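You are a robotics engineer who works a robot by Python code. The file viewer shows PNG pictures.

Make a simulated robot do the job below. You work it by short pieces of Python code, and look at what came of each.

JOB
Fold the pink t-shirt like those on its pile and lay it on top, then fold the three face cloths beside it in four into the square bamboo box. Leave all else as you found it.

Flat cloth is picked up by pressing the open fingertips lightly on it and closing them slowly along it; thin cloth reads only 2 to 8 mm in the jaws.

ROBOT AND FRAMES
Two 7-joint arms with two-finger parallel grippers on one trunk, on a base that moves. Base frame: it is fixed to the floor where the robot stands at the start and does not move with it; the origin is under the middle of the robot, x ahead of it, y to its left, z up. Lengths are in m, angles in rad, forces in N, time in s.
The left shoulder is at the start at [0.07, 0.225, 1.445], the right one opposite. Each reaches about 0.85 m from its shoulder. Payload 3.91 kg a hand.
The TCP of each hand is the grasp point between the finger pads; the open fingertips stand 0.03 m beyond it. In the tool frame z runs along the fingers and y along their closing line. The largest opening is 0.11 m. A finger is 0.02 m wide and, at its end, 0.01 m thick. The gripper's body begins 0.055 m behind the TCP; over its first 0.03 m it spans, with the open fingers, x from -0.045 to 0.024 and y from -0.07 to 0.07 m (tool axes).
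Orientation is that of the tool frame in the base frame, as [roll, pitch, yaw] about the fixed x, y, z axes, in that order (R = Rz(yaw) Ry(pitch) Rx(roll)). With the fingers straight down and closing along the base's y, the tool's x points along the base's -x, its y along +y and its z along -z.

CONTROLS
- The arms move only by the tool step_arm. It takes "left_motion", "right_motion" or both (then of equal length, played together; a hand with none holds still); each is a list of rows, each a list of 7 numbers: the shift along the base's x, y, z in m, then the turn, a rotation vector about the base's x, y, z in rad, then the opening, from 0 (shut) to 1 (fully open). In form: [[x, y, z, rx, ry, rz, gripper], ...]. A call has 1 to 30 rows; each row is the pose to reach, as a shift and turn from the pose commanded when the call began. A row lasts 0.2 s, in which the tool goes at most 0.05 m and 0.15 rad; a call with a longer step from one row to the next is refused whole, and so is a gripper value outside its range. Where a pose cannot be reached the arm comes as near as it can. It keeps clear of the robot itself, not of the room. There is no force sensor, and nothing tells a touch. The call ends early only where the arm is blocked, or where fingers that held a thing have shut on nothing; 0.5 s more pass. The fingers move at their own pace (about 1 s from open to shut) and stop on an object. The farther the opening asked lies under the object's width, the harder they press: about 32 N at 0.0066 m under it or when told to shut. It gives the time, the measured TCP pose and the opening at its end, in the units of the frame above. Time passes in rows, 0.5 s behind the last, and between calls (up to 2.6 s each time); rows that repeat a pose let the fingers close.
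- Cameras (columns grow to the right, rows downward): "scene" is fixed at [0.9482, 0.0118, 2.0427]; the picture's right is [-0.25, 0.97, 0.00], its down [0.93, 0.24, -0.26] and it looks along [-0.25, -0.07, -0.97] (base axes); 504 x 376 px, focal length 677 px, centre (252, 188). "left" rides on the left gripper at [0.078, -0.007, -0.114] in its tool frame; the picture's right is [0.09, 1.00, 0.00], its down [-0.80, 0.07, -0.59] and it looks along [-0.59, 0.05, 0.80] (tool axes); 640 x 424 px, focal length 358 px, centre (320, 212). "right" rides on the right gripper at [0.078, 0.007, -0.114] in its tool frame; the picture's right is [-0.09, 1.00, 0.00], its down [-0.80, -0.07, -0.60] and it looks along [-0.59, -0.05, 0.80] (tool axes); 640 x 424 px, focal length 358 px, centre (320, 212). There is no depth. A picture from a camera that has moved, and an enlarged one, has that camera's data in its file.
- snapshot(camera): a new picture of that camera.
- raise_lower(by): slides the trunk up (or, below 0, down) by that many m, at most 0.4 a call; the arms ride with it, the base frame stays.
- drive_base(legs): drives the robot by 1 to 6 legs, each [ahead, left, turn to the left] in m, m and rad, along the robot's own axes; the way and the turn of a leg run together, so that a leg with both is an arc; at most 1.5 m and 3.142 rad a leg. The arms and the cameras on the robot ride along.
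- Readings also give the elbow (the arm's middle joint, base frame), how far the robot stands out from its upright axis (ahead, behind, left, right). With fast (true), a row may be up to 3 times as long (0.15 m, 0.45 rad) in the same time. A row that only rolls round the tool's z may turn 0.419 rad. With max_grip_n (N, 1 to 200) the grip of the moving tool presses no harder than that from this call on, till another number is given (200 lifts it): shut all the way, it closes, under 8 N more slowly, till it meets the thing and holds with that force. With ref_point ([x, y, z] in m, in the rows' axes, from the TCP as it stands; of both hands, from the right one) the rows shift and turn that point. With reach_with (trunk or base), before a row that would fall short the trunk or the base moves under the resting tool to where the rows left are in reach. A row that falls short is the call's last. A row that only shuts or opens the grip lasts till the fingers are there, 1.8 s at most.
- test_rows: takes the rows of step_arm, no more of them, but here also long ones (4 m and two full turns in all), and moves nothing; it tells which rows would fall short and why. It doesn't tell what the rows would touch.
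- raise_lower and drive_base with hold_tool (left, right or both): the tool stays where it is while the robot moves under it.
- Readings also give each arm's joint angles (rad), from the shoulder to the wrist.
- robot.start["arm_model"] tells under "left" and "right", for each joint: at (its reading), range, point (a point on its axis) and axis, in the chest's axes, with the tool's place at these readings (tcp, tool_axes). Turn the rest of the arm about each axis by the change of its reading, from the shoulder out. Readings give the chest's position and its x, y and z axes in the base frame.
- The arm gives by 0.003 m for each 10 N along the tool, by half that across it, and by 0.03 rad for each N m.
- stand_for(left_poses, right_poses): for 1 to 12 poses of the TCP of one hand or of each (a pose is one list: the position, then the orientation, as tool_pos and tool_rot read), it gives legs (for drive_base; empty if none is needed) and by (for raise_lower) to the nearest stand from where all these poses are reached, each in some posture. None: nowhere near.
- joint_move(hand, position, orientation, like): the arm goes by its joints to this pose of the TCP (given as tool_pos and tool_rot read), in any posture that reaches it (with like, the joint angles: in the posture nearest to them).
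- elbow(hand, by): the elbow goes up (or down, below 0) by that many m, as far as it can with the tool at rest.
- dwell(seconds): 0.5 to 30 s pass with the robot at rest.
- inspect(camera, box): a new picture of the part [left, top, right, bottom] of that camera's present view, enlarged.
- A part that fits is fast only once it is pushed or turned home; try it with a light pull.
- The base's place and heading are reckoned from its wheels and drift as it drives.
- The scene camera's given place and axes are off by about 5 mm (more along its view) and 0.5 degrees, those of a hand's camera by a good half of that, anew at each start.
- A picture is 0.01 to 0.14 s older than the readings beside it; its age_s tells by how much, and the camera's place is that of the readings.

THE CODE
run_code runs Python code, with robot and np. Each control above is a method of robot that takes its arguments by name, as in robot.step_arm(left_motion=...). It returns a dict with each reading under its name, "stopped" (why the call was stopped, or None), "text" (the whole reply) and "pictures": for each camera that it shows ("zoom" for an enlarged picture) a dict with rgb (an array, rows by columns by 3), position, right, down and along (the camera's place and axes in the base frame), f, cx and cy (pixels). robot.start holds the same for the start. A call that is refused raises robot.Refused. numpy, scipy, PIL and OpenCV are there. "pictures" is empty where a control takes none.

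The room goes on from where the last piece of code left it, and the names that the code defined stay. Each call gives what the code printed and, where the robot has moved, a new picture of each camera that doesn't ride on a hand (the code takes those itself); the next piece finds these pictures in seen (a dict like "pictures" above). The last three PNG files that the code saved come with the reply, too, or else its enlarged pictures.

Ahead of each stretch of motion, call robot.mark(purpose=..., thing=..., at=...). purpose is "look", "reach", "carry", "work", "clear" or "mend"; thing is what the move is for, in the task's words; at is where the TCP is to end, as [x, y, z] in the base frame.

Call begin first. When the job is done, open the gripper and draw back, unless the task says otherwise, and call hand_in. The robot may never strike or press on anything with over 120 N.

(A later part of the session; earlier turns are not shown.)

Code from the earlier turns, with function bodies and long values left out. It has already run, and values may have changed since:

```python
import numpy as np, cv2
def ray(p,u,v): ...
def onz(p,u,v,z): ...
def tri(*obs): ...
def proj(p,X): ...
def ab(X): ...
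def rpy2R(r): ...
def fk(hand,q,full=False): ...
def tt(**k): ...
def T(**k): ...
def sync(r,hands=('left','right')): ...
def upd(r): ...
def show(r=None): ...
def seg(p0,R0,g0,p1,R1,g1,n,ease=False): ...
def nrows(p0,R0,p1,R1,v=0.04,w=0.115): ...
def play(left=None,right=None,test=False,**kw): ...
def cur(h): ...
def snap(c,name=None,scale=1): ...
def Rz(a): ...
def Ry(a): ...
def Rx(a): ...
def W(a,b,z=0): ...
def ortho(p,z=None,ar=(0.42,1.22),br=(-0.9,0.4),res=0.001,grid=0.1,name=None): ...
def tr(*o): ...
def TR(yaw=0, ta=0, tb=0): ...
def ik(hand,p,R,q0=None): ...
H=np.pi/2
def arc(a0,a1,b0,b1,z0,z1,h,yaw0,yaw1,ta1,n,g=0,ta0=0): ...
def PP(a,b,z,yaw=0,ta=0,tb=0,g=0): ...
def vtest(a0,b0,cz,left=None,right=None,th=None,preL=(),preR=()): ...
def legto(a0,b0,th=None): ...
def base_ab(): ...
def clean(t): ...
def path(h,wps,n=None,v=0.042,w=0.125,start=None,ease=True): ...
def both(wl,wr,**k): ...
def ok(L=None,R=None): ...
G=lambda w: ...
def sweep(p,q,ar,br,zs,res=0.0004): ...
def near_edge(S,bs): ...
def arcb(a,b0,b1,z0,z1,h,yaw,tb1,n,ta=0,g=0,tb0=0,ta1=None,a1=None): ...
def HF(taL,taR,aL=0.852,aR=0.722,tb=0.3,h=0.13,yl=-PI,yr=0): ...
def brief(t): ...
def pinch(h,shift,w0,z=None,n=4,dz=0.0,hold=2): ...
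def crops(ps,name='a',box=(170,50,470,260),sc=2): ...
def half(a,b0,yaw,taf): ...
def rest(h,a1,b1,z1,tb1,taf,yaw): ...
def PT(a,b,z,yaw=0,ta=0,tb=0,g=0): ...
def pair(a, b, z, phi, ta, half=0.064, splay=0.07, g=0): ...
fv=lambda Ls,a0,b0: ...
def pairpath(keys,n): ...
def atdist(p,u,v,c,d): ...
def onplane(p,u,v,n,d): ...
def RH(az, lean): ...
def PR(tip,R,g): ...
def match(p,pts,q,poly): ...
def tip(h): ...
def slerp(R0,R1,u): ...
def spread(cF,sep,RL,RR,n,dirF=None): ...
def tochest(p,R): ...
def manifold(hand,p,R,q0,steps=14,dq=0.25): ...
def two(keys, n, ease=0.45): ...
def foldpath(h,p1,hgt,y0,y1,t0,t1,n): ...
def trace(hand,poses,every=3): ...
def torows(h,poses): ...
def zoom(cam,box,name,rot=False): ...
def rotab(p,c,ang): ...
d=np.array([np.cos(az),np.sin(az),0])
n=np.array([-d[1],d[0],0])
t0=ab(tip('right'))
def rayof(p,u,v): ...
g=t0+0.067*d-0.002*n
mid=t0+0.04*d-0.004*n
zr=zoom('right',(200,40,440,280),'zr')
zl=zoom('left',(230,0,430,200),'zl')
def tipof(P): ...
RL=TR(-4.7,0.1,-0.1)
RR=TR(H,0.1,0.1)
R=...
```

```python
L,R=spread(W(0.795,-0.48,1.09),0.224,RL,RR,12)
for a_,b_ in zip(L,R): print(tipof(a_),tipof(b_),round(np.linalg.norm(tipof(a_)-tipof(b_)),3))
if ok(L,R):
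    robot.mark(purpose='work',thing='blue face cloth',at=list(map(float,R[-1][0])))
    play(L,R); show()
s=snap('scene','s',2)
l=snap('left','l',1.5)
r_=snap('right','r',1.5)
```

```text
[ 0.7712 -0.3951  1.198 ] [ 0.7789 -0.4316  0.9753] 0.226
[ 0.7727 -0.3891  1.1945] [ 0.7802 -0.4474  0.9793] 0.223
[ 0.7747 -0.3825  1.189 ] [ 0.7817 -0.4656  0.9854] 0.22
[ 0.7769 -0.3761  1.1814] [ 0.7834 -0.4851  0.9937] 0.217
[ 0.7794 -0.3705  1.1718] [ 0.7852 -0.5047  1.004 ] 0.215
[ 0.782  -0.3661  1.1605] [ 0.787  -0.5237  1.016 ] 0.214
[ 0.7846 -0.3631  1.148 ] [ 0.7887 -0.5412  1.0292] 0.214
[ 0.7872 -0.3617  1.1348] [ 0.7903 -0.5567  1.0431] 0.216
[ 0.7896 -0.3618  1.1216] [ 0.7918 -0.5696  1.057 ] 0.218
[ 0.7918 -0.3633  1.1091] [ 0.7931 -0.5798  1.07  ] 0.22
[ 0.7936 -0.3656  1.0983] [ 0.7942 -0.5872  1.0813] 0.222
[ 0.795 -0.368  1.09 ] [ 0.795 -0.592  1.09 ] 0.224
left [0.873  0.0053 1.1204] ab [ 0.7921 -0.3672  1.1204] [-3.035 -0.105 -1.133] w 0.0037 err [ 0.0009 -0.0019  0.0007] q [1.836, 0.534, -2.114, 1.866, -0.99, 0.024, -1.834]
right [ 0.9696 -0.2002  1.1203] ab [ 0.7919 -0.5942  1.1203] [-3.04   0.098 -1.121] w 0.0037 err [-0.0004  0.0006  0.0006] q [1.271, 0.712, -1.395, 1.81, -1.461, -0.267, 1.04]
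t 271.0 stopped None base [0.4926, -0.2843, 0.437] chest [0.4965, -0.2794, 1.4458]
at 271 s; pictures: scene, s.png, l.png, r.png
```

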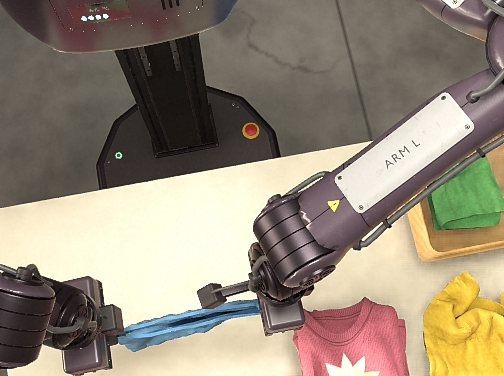

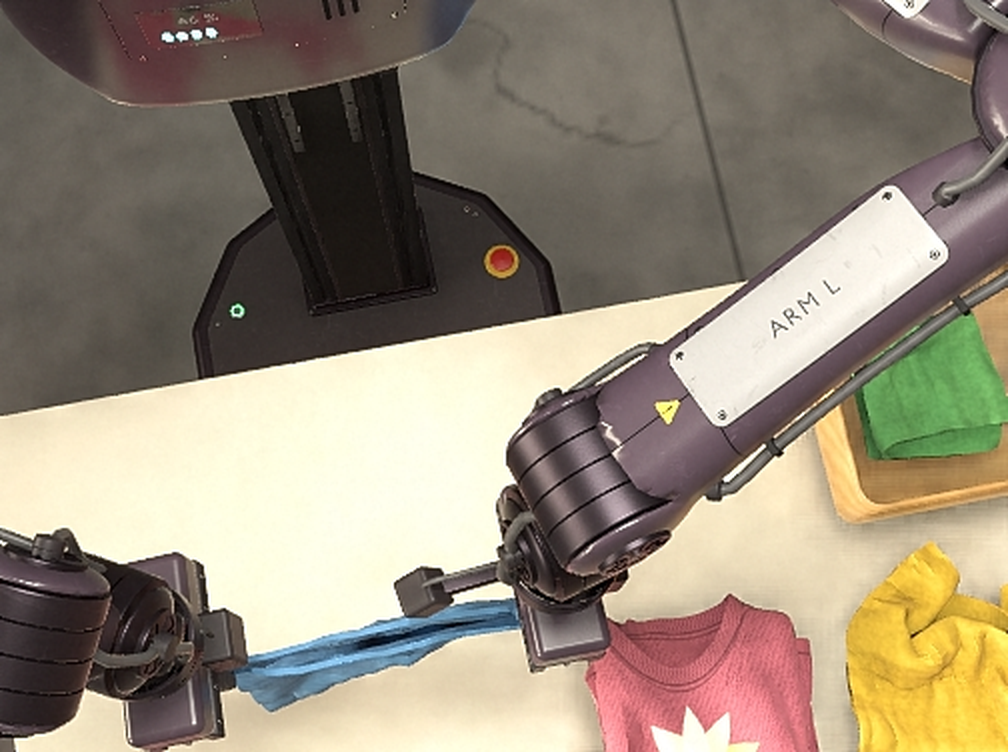

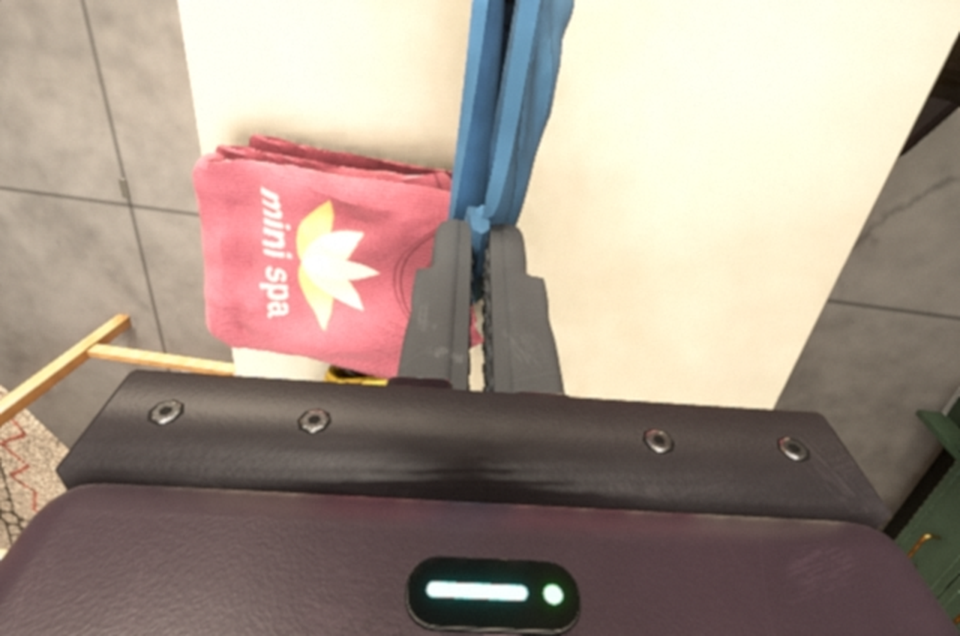

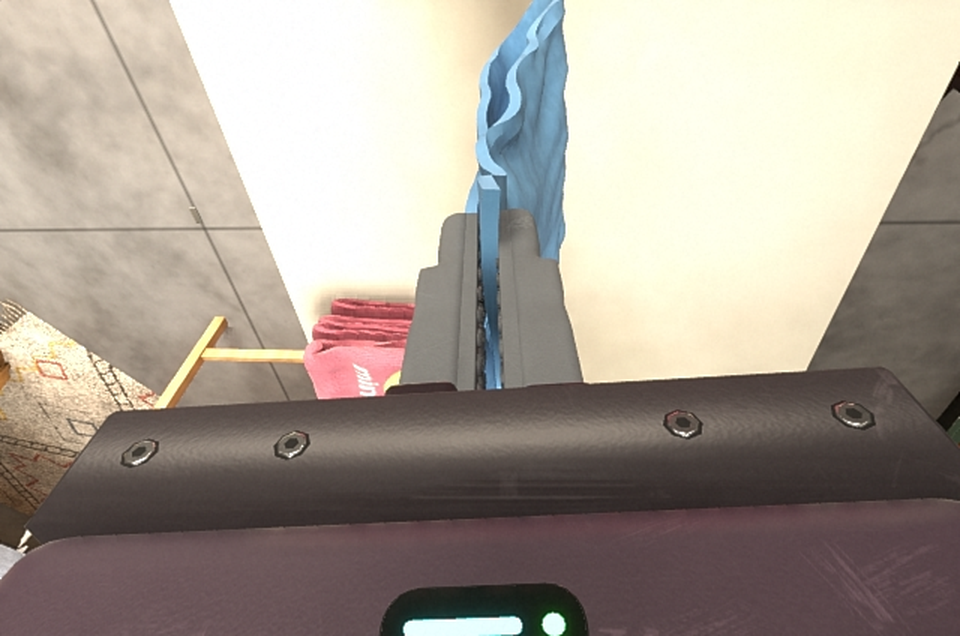

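```python
zr=zoom('right',(260,0,420,170),'zr')
zs=zoom('scene',(90,300,190,370),'zs')
zs2=zoom('scene',(100,270,290,376),'zs2')
```

```text
zr (640, 424)
zs (504, 376)
zs2 (504, 376)
at 271 s; pictures: zr.png, zs.png, zs2.png
```

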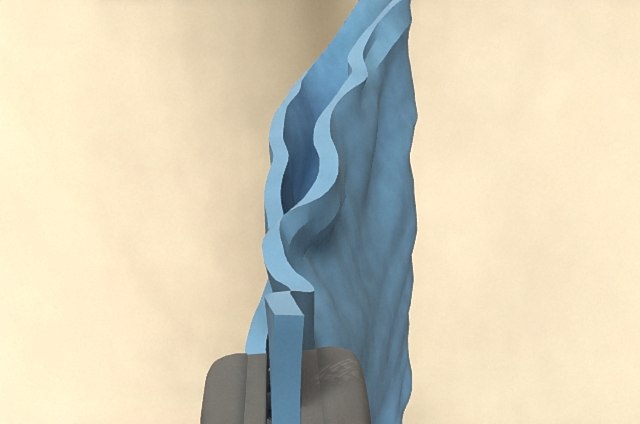

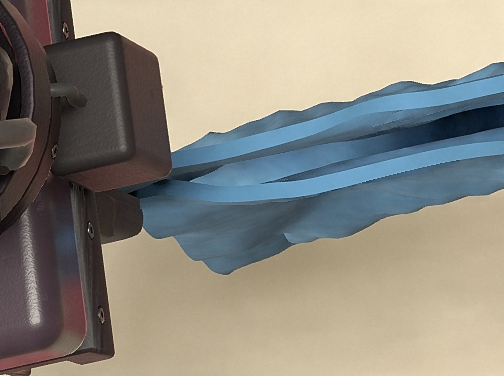

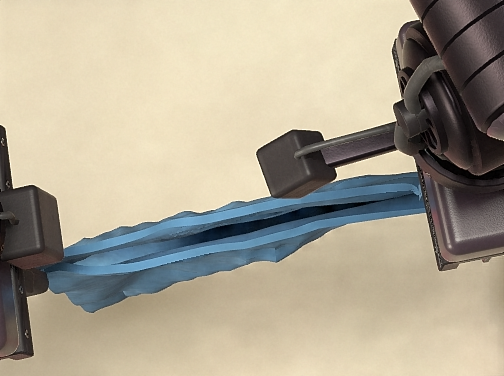

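```python
def lay(ta1,yl,aE=0.56,b=-0.48,sep=0.224):
    ks=[(0.79,1.03,0.12),(0.645,0.89,0.12+0.6*(ta1-0.12)),(aE,0.820,ta1)]
    wl=[PT(a,b+sep/2,z,yl,ta,-0.1,0) for a,z,ta in ks]
    wr=[PT(a,b-sep/2,z,H,ta,0.1,0) for a,z,ta in ks]
    return wl,wr
for ta1 in (0.5,0.4,0.3):
    wl,wr=lay(ta1,-4.7)
    L,R=both(wl,wr,v=0.03)
    print(ta1,len(L),brief(play(L,R,test=True)))
for a_,b_ in zip(L,R): print(tipof(a_),tipof(b_),round(np.linalg.norm(tipof(a_)-tipof(b_)),3))
```

```text
0.5 14 OK
0.4 14 OK
0.3 14 OK
[ 0.7944 -0.368   1.0683] [ 0.7944 -0.592   1.0683] 0.224
[ 0.7921 -0.368   1.0447] [ 0.7921 -0.592   1.0447] 0.224
[ 0.7883 -0.368   1.0221] [ 0.7883 -0.592   1.0221] 0.224
[ 0.7781 -0.368   1.0003] [ 0.7781 -0.592   1.0003] 0.224
[ 0.7606 -0.368   0.9791] [ 0.7606 -0.592   0.9791] 0.224
[ 0.7372 -0.368   0.9585] [ 0.7372 -0.592   0.9585] 0.224
[ 0.7103 -0.368   0.9385] [ 0.7103 -0.592   0.9385] 0.224
[ 0.6825 -0.368   0.919 ] [ 0.6825 -0.592   0.919 ] 0.224
[ 0.6566 -0.368   0.8997] [ 0.6566 -0.592   0.8997] 0.224
[ 0.6344 -0.368   0.8807] [ 0.6344 -0.592   0.8807] 0.224
[ 0.6135 -0.368   0.863 ] [ 0.6135 -0.592   0.863 ] 0.224
[ 0.5939 -0.368   0.8468] [ 0.5939 -0.592   0.8468] 0.224
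[ 0.5759 -0.368   0.8324] [ 0.5759 -0.592   0.8324] 0.224
[ 0.56  -0.368  0.82 ] [ 0.56  -0.592  0.82 ] 0.224
at 271 s; pictures: scene
```

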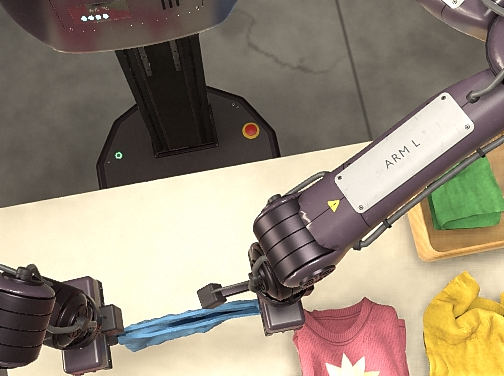

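```python
wl,wr=lay(0.5,-4.7,aE=0.555)
L,R=both(wl,wr,v=0.03)
if ok(L,R):
    robot.mark(purpose='work',thing='blue face cloth',at=list(map(float,R[-1][0])))
    play(L,R); show()
s=snap('scene')
zs=zoom('scene',(60,170,300,350),'zs')
l=snap('left','l',1.5)
r_=snap('right','r',1.5)
```

```text
left [ 0.644  -0.1017  0.8465] ab [ 0.5393 -0.3664  0.8465] [-2.637 -0.098 -1.173] w 0.0036 err [-0.0007 -0.0019  0.0003] q [0.843, 0.419, -2.574, 1.756, 0.541, -1.119, -2.744]
right [ 0.7437 -0.3068  0.8469] ab [ 0.5421 -0.5944  0.8469] [-2.641  0.094 -1.07 ] w 0.0037 err [0.001  0.0011 0.0007] q [0.593, 0.691, -2.272, 1.768, 0.705, -0.922, -0.087]
t 274.9 stopped None base [0.4926, -0.2843, 0.437] chest [0.4943, -0.2813, 1.4453]
zs (504, 376)
at 275 s; pictures: scene, zs.png, l.png, r.png
```

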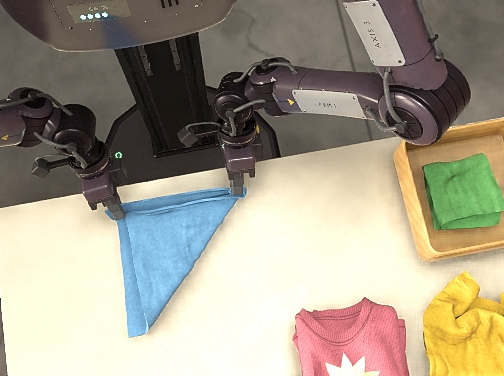

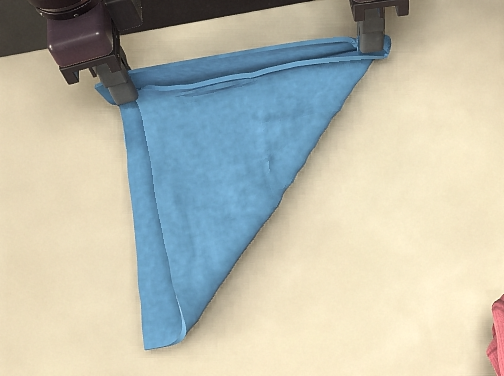

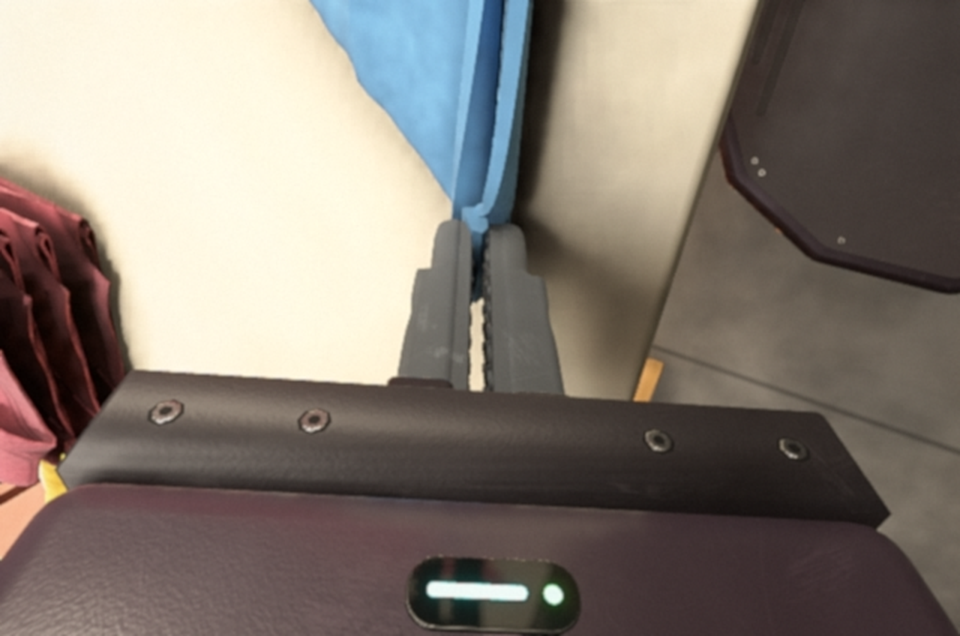

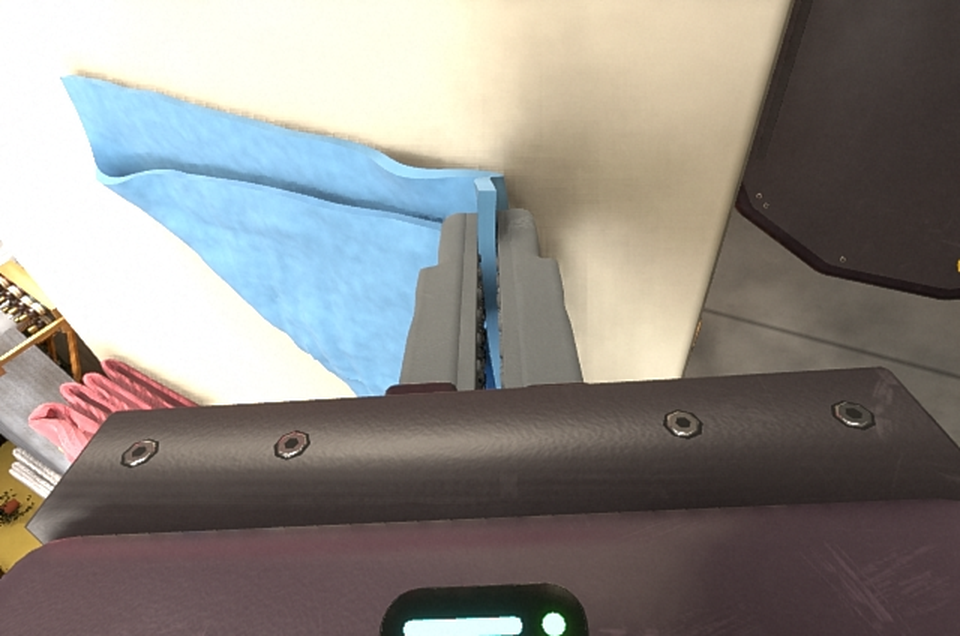

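```python
gL=G(0.028)
L0=[PT(0.553,-0.368,0.821,-4.7,0.5,-0.1,gL)]
R0=[PT(0.553,-0.592,0.821,H,0.5,0.1,gL)]
wl=[PT(0.528,-0.362,0.832,-4.7,0.5,-0.1,gL),PT(0.52,-0.37,0.87,-4.5,0.4,-0.1,gL),PT(0.56,-0.46,0.90,-3.8,0.15,-0.1,gL),PT(0.575,-0.54,0.885,-np.pi,0.05,-0.1,gL)]
wr=[PT(0.528,-0.598,0.832,H,0.5,0.1,gL),PT(0.53,-0.63,0.87,H,0.4,0.1,gL),PT(0.65,-0.70,0.91,H,0.15,0.1,gL),PT(0.79,-0.70,0.90,H,0.0,0.1,gL)]
L1=path('left',wl,n=16,start=L0[-1]); R1=path('right',wr,n=16,start=R0[-1])
L=L0*2+L1; R=R0*2+R1
for a_,b_ in zip(L,R): print(tipof(a_),tipof(b_),round(np.linalg.norm(tipof(a_)-tipof(b_)),3))
print(brief(play(L,R,test=True)))
```

```text
[ 0.553 -0.368  0.821] [ 0.553 -0.592  0.821] 0.224
[ 0.553 -0.368  0.821] [ 0.553 -0.592  0.821] 0.224
[ 0.528  -0.362   0.8319] [ 0.5337 -0.5943  0.8272] 0.232
[ 0.5244 -0.3651  0.8485] [ 0.5259 -0.6037  0.838 ] 0.239
[ 0.5212 -0.3684  0.8663] [ 0.5256 -0.6196  0.8568] 0.251
[ 0.519  -0.3742  0.8751] [ 0.5315 -0.6314  0.8718] 0.258
[ 0.5218 -0.3843  0.8824] [ 0.5444 -0.641   0.882 ] 0.258
[ 0.5288 -0.3984  0.8888] [ 0.5635 -0.6531  0.8916] 0.257
[ 0.5383 -0.4151  0.894 ] [ 0.5869 -0.6666  0.8999] 0.256
[ 0.5483 -0.433   0.8977] [ 0.6122 -0.6805  0.9061] 0.256
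[ 0.5567 -0.4504  0.8997] [ 0.6369 -0.6934  0.9095] 0.256
[ 0.5617 -0.4655  0.8999] [ 0.659  -0.7038  0.9099] 0.258
[ 0.5657 -0.4796  0.8992] [ 0.6818 -0.7097  0.9097] 0.258
[ 0.5689 -0.4934  0.8977] [ 0.7053 -0.7115  0.909 ] 0.257
[ 0.5714 -0.5065  0.8955] [ 0.7286 -0.7104  0.9078] 0.258
[ 0.5732 -0.5188  0.8925] [ 0.7509 -0.7075  0.9058] 0.26
[ 0.5743 -0.5301  0.8889] [ 0.7716 -0.7038  0.9031] 0.263
[ 0.575 -0.54   0.885] [ 0.79 -0.7   0.9 ] 0.268
OK
at 275 s; pictures: scene
```

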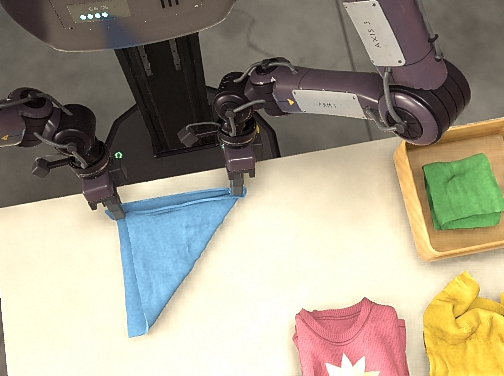

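```python
cl=cur('left'); cr=cur('right')
L=[(cl[0],cl[1],gL)]+L1; R=[(cr[0],cr[1],gL)]+R1
robot.mark(purpose='reach',thing='blue face cloth',at=list(map(float,L[-1][0])))
play(L,R); show()
zs=zoom('scene',(60,170,300,350),'zs')
l=snap('left','l',1.5)
r_=snap('right','r',1.5)
```

```text
left [ 0.747  -0.2419  0.9151] ab [ 0.5727 -0.5371  0.9151] [ 3.044 -0.044  0.442] w 0.0276 err [-0.0006 -0.0004  0.0003] q [-0.105, 0.147, -1.005, 1.693, -0.016, -1.403, -2.114]
right [ 1.0148 -0.2983  0.9297] ab [ 0.791  -0.7022  0.9297] [ 3.138  0.106 -1.126] w 0.0278 err [ 0.0006  0.0011 -0.0002] q [1.004, 0.775, -1.56, 1.37, -1.042, -0.215, 0.496]
t 279.9 stopped None base [0.4926, -0.2843, 0.437] chest [0.4953, -0.2819, 1.4444]
zs (504, 376)
at 280 s; pictures: scene, zs.png, l.png, r.png
```

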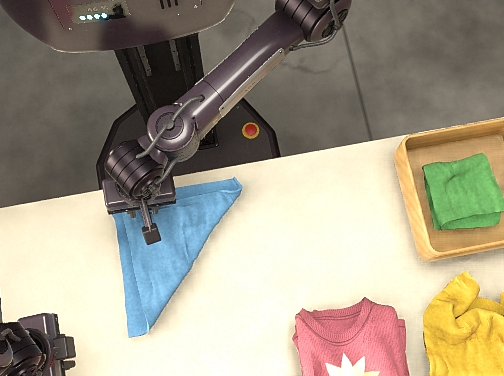

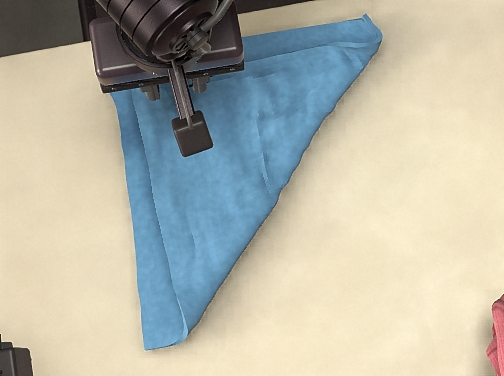

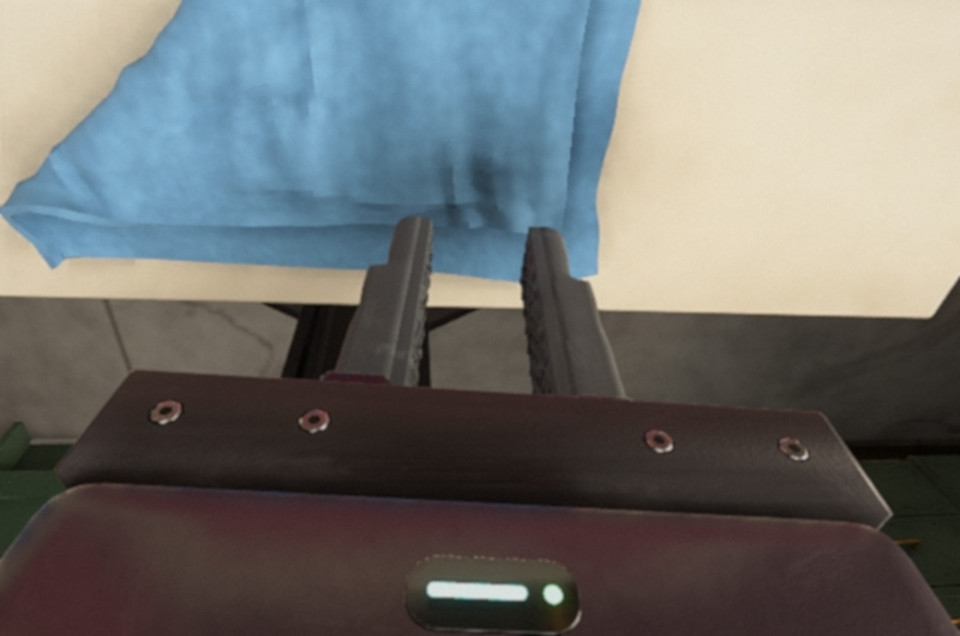

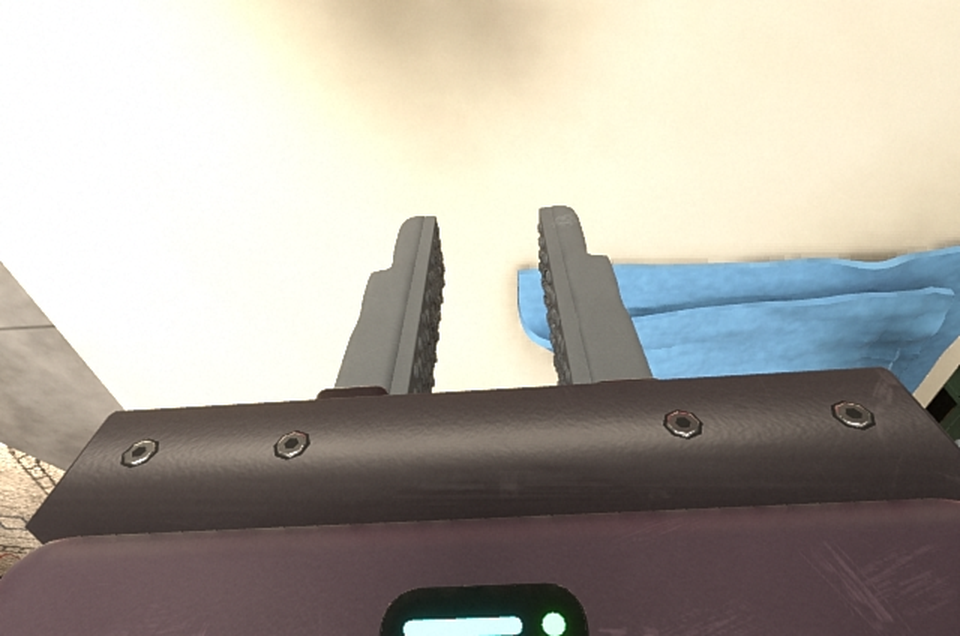

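```python
zl=zoom('left',(280,90,440,200),'zl')
zr=zoom('right',(540,150,640,260),'zr')
ortho(l,0.807,(0.48,0.82),(-0.68,-0.3),0.0005,0.05,'ol')
```

```text
zl (640, 424)
zr (640, 424)
at 280 s; pictures: zl.png, zr.png, ol.png
```

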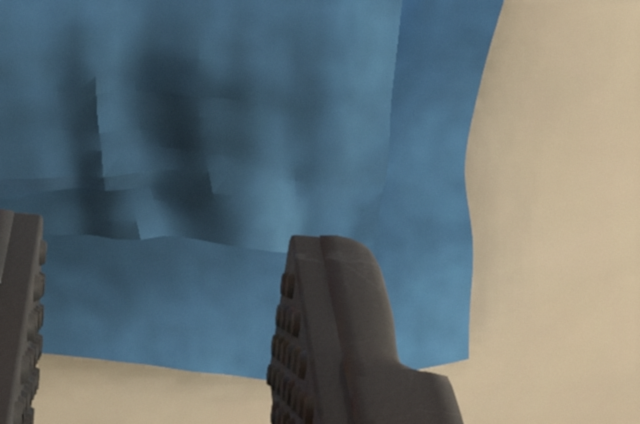

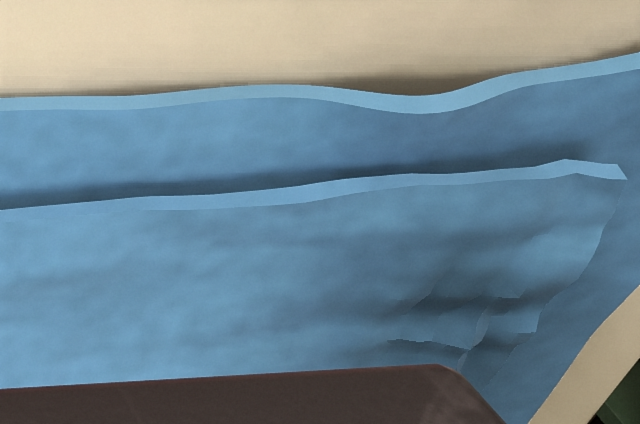

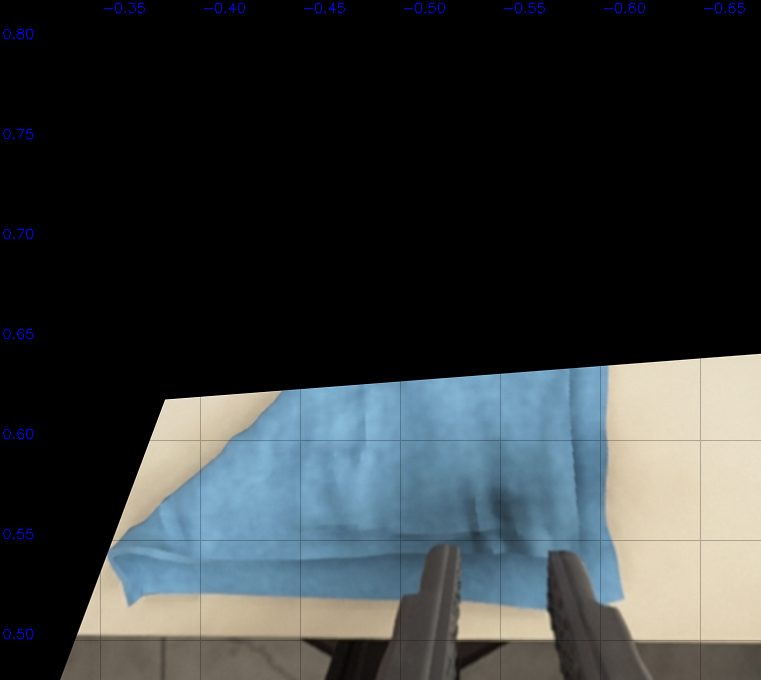

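```python
for z in (0.807,0.811,0.815,0.82):
    print(z,'zr P',ab(onz(zr,625,178,z)),'zr edge',ab(onz(zr,410,187,z)),' zl edge',ab(onz(zl,386,190,z)),ab(onz(zl,400,20,z)),ab(onz(zl,280,252,z)))
print('D',ab(onz(r_,518/1.5,270/1.5,0.803)), ab(onz(zs,144,349,0.803)))
print('Q',ab(onz(zl,468,358,0.804)))
for uv in [(186,340),(275,200),(380,38),(365,14)]: print(uv,ab(onz(zs,*uv,0.805)))
```

```text
0.807 zr P [ 0.5328 -0.5761  0.807 ] zr edge [ 0.5789 -0.5778  0.807 ]  zl edge [ 0.5542 -0.5896  0.807 ] [ 0.5839 -0.5868  0.807 ] [ 0.5416 -0.5722  0.807 ]
0.811 zr P [ 0.5372 -0.5799  0.811 ] zr edge [ 0.5825 -0.5816  0.811 ]  zl edge [ 0.5559 -0.5884  0.811 ] [ 0.585  -0.5856  0.811 ] [ 0.5435 -0.5712  0.811 ]
0.815 zr P [ 0.5416 -0.5837  0.815 ] zr edge [ 0.5862 -0.5853  0.815 ]  zl edge [ 0.5575 -0.5871  0.815 ] [ 0.5861 -0.5844  0.815 ] [ 0.5454 -0.5703  0.815 ]
0.82 zr P [ 0.5471 -0.5884  0.82  ] zr edge [ 0.5907 -0.59    0.82  ]  zl edge [ 0.5596 -0.5856  0.82  ] [ 0.5875 -0.5829  0.82  ] [ 0.5477 -0.5691  0.82  ]
D [ 0.7758 -0.6127  0.803 ] [ 0.7636 -0.6001  0.803 ]
Q [ 0.5191 -0.6131  0.804 ]
(186, 340) [ 0.7629 -0.5633  0.805 ]
(275, 200) [ 0.6578 -0.4691  0.805 ]
(380, 38) [ 0.5294 -0.3519  0.805 ]
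(365, 14) [ 0.5046 -0.3613  0.805 ]
at 280 s; pictures: none, as the robot has not moved
```

```python
w0=0.028
bc=-0.591+w0/2
L=path('left',[PT(0.558,bc+0.002,0.835,-np.pi,0.0,-0.02,G(w0)),PT(0.557,bc,0.8078,-np.pi,0,0,G(w0))],n=6)
def mypinch(a,b,z,yaw,ta,tb,w0,da,db,n=4,hold=1):
    rows=[]
    for i in range(1,n+1):
        f=i/n
        rows.append(PT(a+da*f,b+db*f,z,yaw,ta,tb,G(w0*(1-f)) if i<n else 0))
    return rows+[rows[-1]]*hold
L+=mypinch(0.557,bc,0.8078,-np.pi,0,0,w0,0,0.010,hold=2)
print(brief(play(L,None,test=True)))
robot.mark(purpose='reach',thing='blue face cloth',at=list(map(float,L[-1][0])))
play(L,None); show()
zl=zoom('left',(240,70,420,200),'zl')
zr=zoom('right',(520,140,640,260),'zr')
```

```text
OK
left [ 0.7449 -0.2758  0.838 ] ab [ 0.5564 -0.5669  0.838 ] [-3.138  0.004  0.438] w 0.005 err [-0.0006 -0.0002  0.0002] q [-0.01, -0.016, -1.107, 1.288, 0.059, -1.297, -2.093]
right [ 1.0144 -0.2986  0.9296] ab [ 0.7905 -0.7023  0.9296] [ 3.14   0.106 -1.126] w 0.0278 err [ 0.0002  0.0008 -0.0003] q [1.002, 0.773, -1.56, 1.368, -1.04, -0.216, 0.496]
t 283.2 stopped None base [0.4926, -0.2843, 0.437] chest [0.4952, -0.2824, 1.4454]
zl (640, 424)
zr (640, 424)
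at 283 s; pictures: scene, zl.png, zr.png
```

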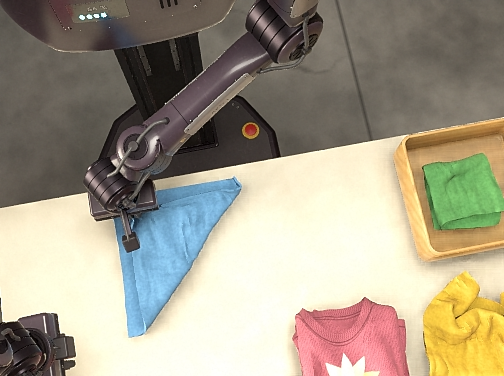

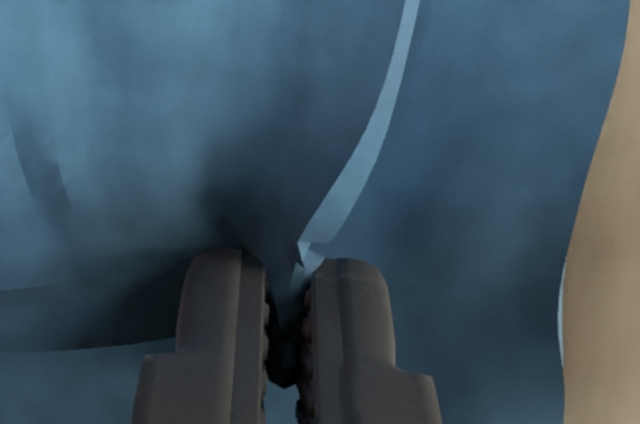

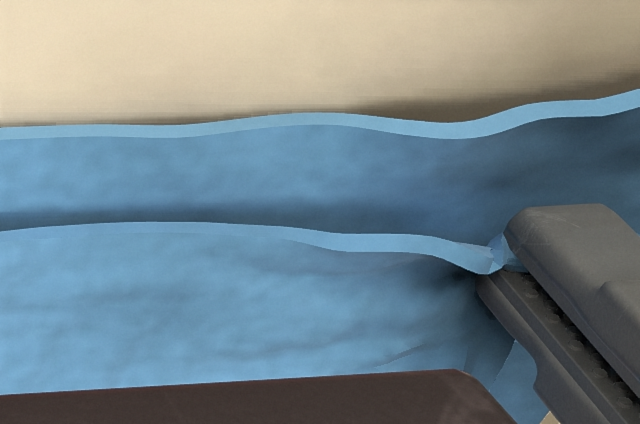

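```python
p0=np.array([0.557,-0.567]); p1=np.array([0.768,-0.372])
n=18; L=[]
for i in range(1,n+1):
    s_=i/n
    ph=np.pi*s_
    f=(1-np.cos(ph))/2
    f=0.75*f+0.25*s_
    z=0.8078+(0.817-0.8078)*s_+0.115*np.sin(ph)**0.9 if i<n else 0.817
    p=p0+(p1-p0)*f
    L.append(PT(p[0],p[1],z,-np.pi-(4.712-np.pi)*s_,-0.1*s_,-0.05*s_,0))
R=[cur('right')]*8+path('right',[PT(0.772,-0.625,0.86,H,0,0.1,G(0.03))],n=10)
for a_,b_ in zip(L,R): print(tipof(a_),tipof(b_))
if ok(L,R):
    robot.mark(purpose='work',thing='blue face cloth',at=list(map(float,L[-1][0])))
    play(L,R); show()
zs=zoom('scene',(60,170,300,350),'zs')
l=snap('left','l',1.5)
r_=snap('right','r',1.5)
```

```text
[ 0.5611 -0.5632  0.8321] [ 0.79 -0.7   0.9 ]
[ 0.5676 -0.5572  0.8526] [ 0.79 -0.7   0.9 ]
[ 0.5764 -0.5491  0.871 ] [ 0.79 -0.7   0.9 ]
[ 0.5872 -0.5391  0.8871] [ 0.79 -0.7   0.9 ]
[ 0.5999 -0.5273  0.9008] [ 0.79 -0.7   0.9 ]
[ 0.6141 -0.5142  0.9119] [ 0.79 -0.7   0.9 ]
[ 0.6296 -0.4999  0.9201] [ 0.79 -0.7   0.9 ]
[ 0.6458 -0.4849  0.9253] [ 0.79 -0.7   0.9 ]
[ 0.6625 -0.4695  0.9274] [ 0.7886 -0.6941  0.8969]
[ 0.6792 -0.4541  0.9263] [ 0.7869 -0.6872  0.8932]
[ 0.6954 -0.4391  0.9222] [ 0.7851 -0.6794  0.889 ]
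[ 0.7109 -0.4248  0.915 ] [ 0.7831 -0.6711  0.8846]
[ 0.7251 -0.4117  0.9049] [ 0.781  -0.6625  0.88  ]
[ 0.7378 -0.3999  0.8922] [ 0.7789 -0.6539  0.8754]
[ 0.7486 -0.3899  0.8771] [ 0.7769 -0.6456  0.871 ]
[ 0.7574 -0.3818  0.8598] [ 0.7751 -0.6378  0.8668]
[ 0.7639 -0.3758  0.8403] [ 0.7734 -0.6309  0.8631]
[ 0.768 -0.372  0.817] [ 0.772 -0.625  0.86 ]
left [ 0.8539 -0.0069  0.8467] ab [ 0.7696 -0.3701  0.8467] [ 3.042 -0.049 -1.124] w 0.0048 err [-0.0015 -0.0002 -0.0001] q [0.569, 0.227, -0.888, 0.902, -1.121, -0.81, -2.997]
right [ 0.9654 -0.2385  0.89  ] ab [ 0.7718 -0.6271  0.89  ] [ 3.14   0.106 -1.126] w 0.0307 err [-0.0006  0.0007  0.0001] q [0.93, 0.606, -1.588, 1.316, -0.977, -0.311, 0.578]
t 288.5 stopped None base [0.4926, -0.2843, 0.437] chest [0.4961, -0.2802, 1.4451]
zs (504, 376)
at 289 s; pictures: scene, zs.png, l.png, r.png
```

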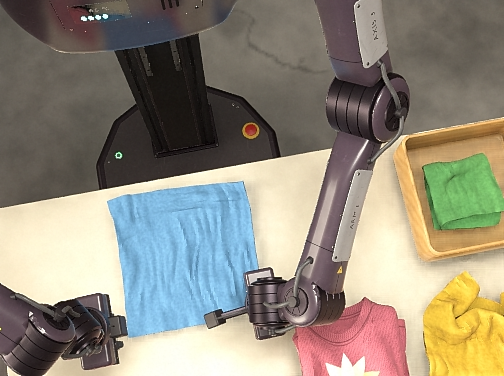

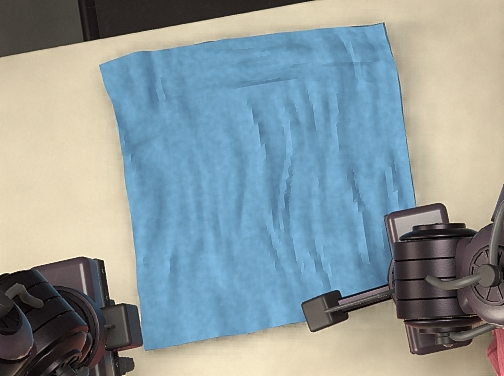

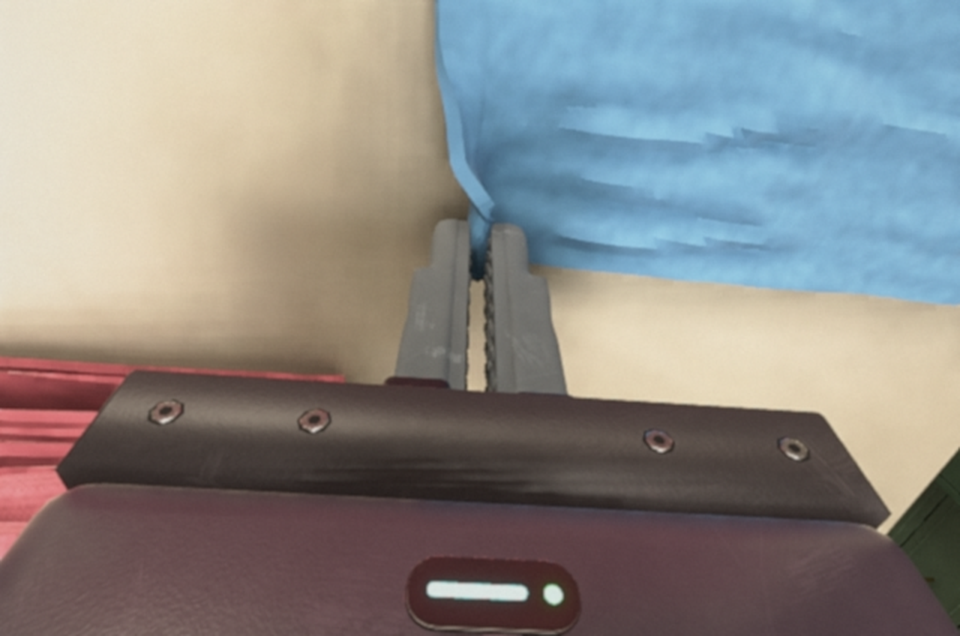

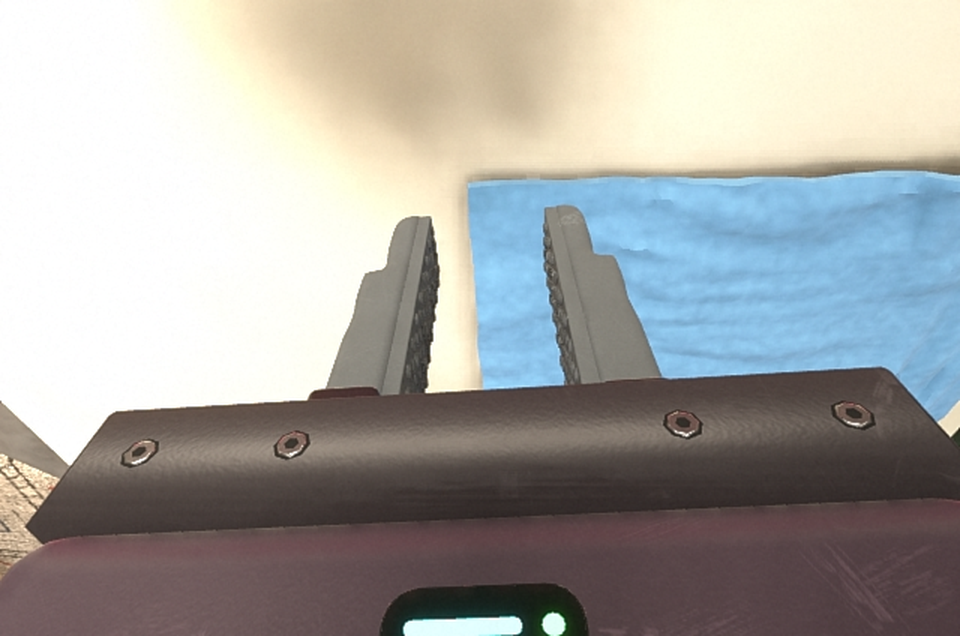

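```python
print('D right cam',ab(onz(r_,468/1.5,183/1.5,0.803)),ab(onz(r_,482/1.5,385/1.5,0.803)),ab(onz(r_,700/1.5,178/1.5,0.803)))
for uv in [(145,350),(99,64),(385,23),(412,200),(240,38),(300,323),(134,235)]: print(uv,ab(onz(zs,*uv,0.803)))
print('left cam',[ab(onz(l,u/1.5,v/1.5,0.803)) for u,v in [(950,303),(600,273),(438,10)]])
print(robot.start['arm_model']['left'])
```

```text
D right cam [ 0.776 -0.613  0.803] [ 0.7804 -0.4908  0.803 ] [ 0.6848 -0.607   0.803 ]
(145, 350) [ 0.7646 -0.5993  0.803 ]
(99, 64) [ 0.5064 -0.6059  0.803 ]
(385, 23) [ 0.5158 -0.3448  0.803 ]
(412, 200) [ 0.6795 -0.3505  0.803 ]
(240, 38) [ 0.5056 -0.4768  0.803 ]
(300, 323) [ 0.7665 -0.465   0.803 ]
(134, 235) [ 0.6653 -0.5954  0.803 ]
left cam [array([ 0.5737, -0.3464,  0.803 ]), array([ 0.7211, -0.3555,  0.803 ]), array([ 0.7816, -0.4316,  0.803 ])]
{'at': [-0.06737, 0.01693, -0.24696, 1.69297, -0.01606, -1.62246, 0.26354], 'range': [[-1.15192, 2.96706], [-0.40143, 2.56563], [-2.56563, 2.56563], [0.03491, 2.51327], [-1.46608, 1.46608], [-2.00713, 2.00713], [-3.00197, 3.00197]], 'point': [[0.0651, 0.1551, 0.0004], [0.0651, 0.2251, 0.0004], [0.0593, 0.2267, -0.0894], [0.0652, 0.2253, -0.3003], [0.3422, 0.1553, -0.3043], [0.4145, 0.1358, -0.3001], [0.4147, 0.1358, -0.3551]], 'axis': [[0.0, -1.0, 0.0001], [0.998, 0.0, -0.064], [0.0639, -0.0168, 0.9978], [-0.245, -0.9695, -0.0007], [-0.0544, 0.0131, 0.9984], [-0.2604, -0.9655, -0.0015], [-0.0045, -0.0004, 1.0]], 'slides': [False, False, False, False, False, False, False], 'tcp': [0.4153, 0.1359, -0.4901], 'tool_axes': [[-1.0, -0.0001, -0.0045], [-0.0001, 1.0, 0.0004], [0.0045, 0.0004, -1.0]]}
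at 289 s; pictures: none, as the robot has not moved
```

```python
w0=0.030
R=path('right',[PT(0.769,-0.605,0.825,H,0,0.07,G(w0)),PT(0.768,-0.601,0.8012,H,0,0.03,G(w0))],n=5)
R+=mypinch(0.768,-0.601,0.8012,H,0,0.03,w0,-0.011,0,hold=2)
if ok(None,R):
    robot.mark(purpose='reach',thing='blue face cloth',at=list(map(float,R[-1][0])))
    play(None,R); show()
zr=zoom('right',(240,70,420,200),'zr')
def fold2(pl0,pr0,pl1,pr1,hgt,n,yl0,yl1,tal0,ta1,tbl,tbr):
    L=[];R=[]
    for i in range(1,n+1):
        s_=i/n; ph=np.pi*s_
        f=0.75*(1-np.cos(ph))/2+0.25*s_
        up=hgt*np.sin(ph)**0.9 if i<n else 0
        pl=np.array(pl0)+(np.array(pl1)-pl0)*f; pr=np.array(pr0)+(np.array(pr1)-pr0)*f
        L.append(PT(pl[0],pl[1],pl[2]+up,yl0+(yl1-yl0)*min(1,s_*3),tal0+(ta1-tal0)*s_,tbl,0))
        R.append(PT(pr[0],pr[1],pr[2]+up,H,ta1*s_,tbr,0))
    return L,R
L,R=fold2((0.768,-0.372,0.817),(0.757,-0.601,0.8012),(0.548,-0.370,0.818),(0.539,-0.601,0.818),0.082,16,-4.712,-4.6,-0.1,0.5,-0.05,0.03)
print(brief(play(L,R,test=True)))
```

```text
left [ 0.854  -0.0067  0.8468] ab [ 0.7698 -0.3699  0.8468] [ 3.042 -0.049 -1.124] w 0.0048 err [-0.0014 -0.     -0.    ] q [0.571, 0.225, -0.89, 0.901, -1.119, -0.81, -2.997]
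right [ 0.9418 -0.2197  0.8334] ab [ 0.7584 -0.6     0.8334] [-3.138  0.03  -1.126] w 0.0042 err [0.0005 0.0023 0.0022] q [0.853, 0.429, -1.639, 1.119, -0.901, -0.384, 0.559]
t 291.1 stopped None base [0.4926, -0.2843, 0.437] chest [0.4956, -0.2797, 1.4451]
zr (640, 424)
OK
at 291 s; pictures: scene, zr.png
```

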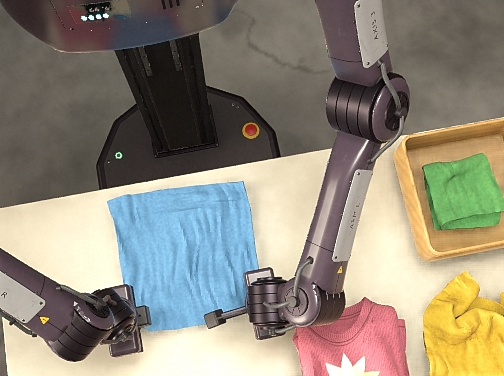

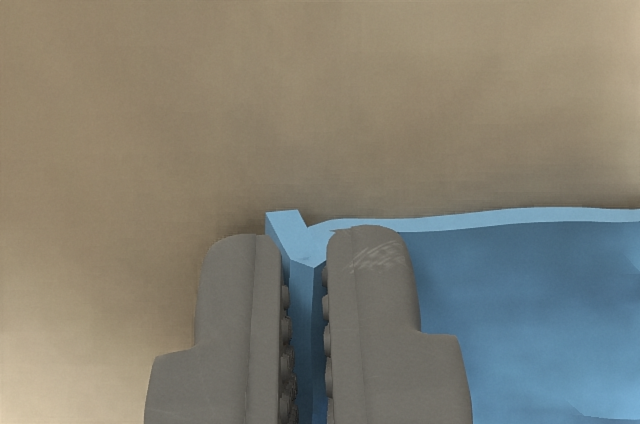

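```python
robot.mark(purpose='work',thing='blue face cloth',at=list(map(float,R[-1][0])))
play(L,R); show()
zs=zoom('scene',(60,150,300,330),'zs')
l=snap('left','l',1.5)
r_=snap('right','r',1.5)
```

```text
left [ 0.6384 -0.1063  0.8447] ab [ 0.5323 -0.3682  0.8447] [-2.642 -0.093 -1.058] w 0.0046 err [-0.0014 -0.0003  0.0004] q [0.761, 0.438, -2.489, 1.737, 0.562, -1.176, -2.745]
right [ 0.7299 -0.3212  0.8448] ab [ 0.5235 -0.6016  0.8448] [-2.641  0.028 -1.108] w 0.004 err [-0.0012 -0.0002  0.0005] q [0.686, 0.576, -2.464, 1.758, 0.764, -1.082, 0.037]
t 294.8 stopped None base [0.4926, -0.2843, 0.437] chest [0.493, -0.2816, 1.4452]
zs (504, 376)
at 295 s; pictures: scene, zs.png, l.png, r.png
```

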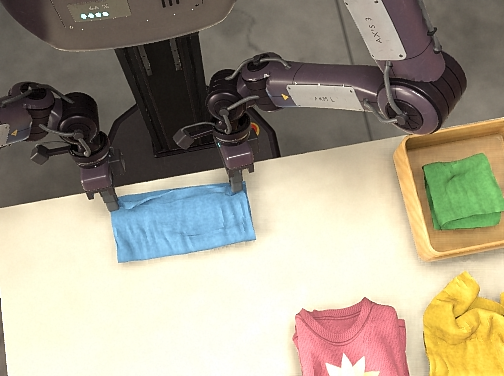

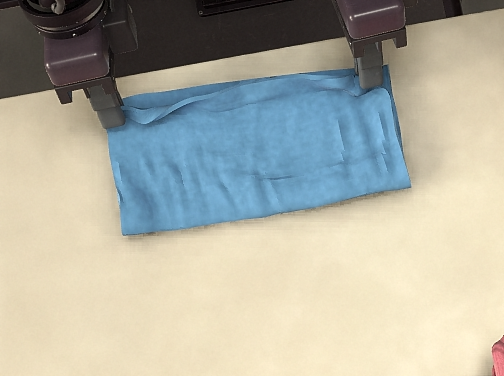

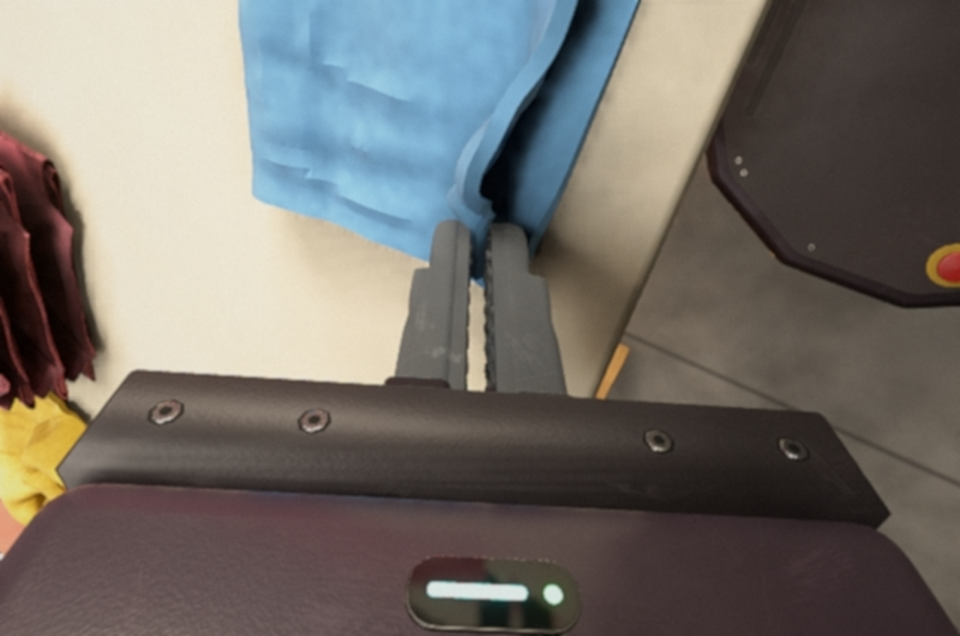

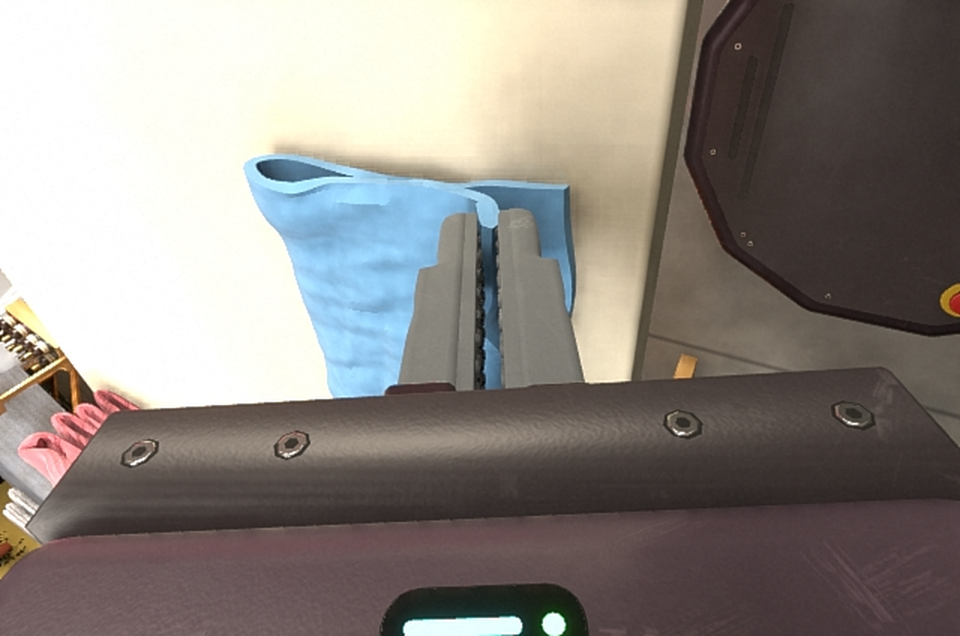

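```python
gL=G(0.03)
cl=cur('left'); cr=cur('right')
L0=[(cl[0],cl[1],gL)]; R0=[(cr[0],cr[1],gL)]
wl=[PT(0.528,-0.362,0.832,-4.6,0.5,-0.05,gL),PT(0.53,-0.352,0.868,-4.35,0.35,-0.05,gL),PT(0.575,-0.36,0.885,-3.6,0.1,-0.05,G(0.034)),PT(0.588,-0.365,0.875,-np.pi,0.0,-0.08,G(0.034))]
wr=[PT(0.519,-0.608,0.832,H,0.5,0.03,gL),PT(0.52,-0.64,0.87,H,0.4,0.1,gL),PT(0.58,-0.73,0.93,H,0.2,0.25,gL),PT(0.64,-0.79,0.97,H,0.1,0.4,gL)]
L=L0+path('left',wl,n=15,start=L0[-1]); R=R0+path('right',wr,n=15,start=R0[-1])
if ok(L,R):
    robot.mark(purpose='reach',thing='blue face cloth',at=list(map(float,L[-1][0])))
    play(L,R); show()
zs=zoom('scene',(60,150,300,330),'zs')
l=snap('left','l',1.5)
ortho(l,0.807,(0.48,0.72),(-0.62,-0.28),0.0005,0.05,'ol')
```

```text
left [ 0.6859 -0.0771  0.9054] ab [ 0.5877 -0.362   0.9054] [3.063 0.007 0.434] w 0.0327 err [-0.0006  0.0004  0.0005] q [-0.22, 0.393, -0.478, 1.836, -1.1, -1.227, -1.492]
right [ 0.9183 -0.4533  0.9973] ab [ 0.6376 -0.8014  0.9973] [-3.03   0.402 -1.082] w 0.0301 err [ 0.0002  0.0005 -0.0002] q [1.033, 1.552, -1.789, 1.95, -0.649, 0.096, 0.253]
t 299.9 stopped None base [0.4926, -0.2843, 0.437] chest [0.4937, -0.2826, 1.4451]
zs (504, 376)
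at 300 s; pictures: scene, zs.png, l.png, ol.png
```

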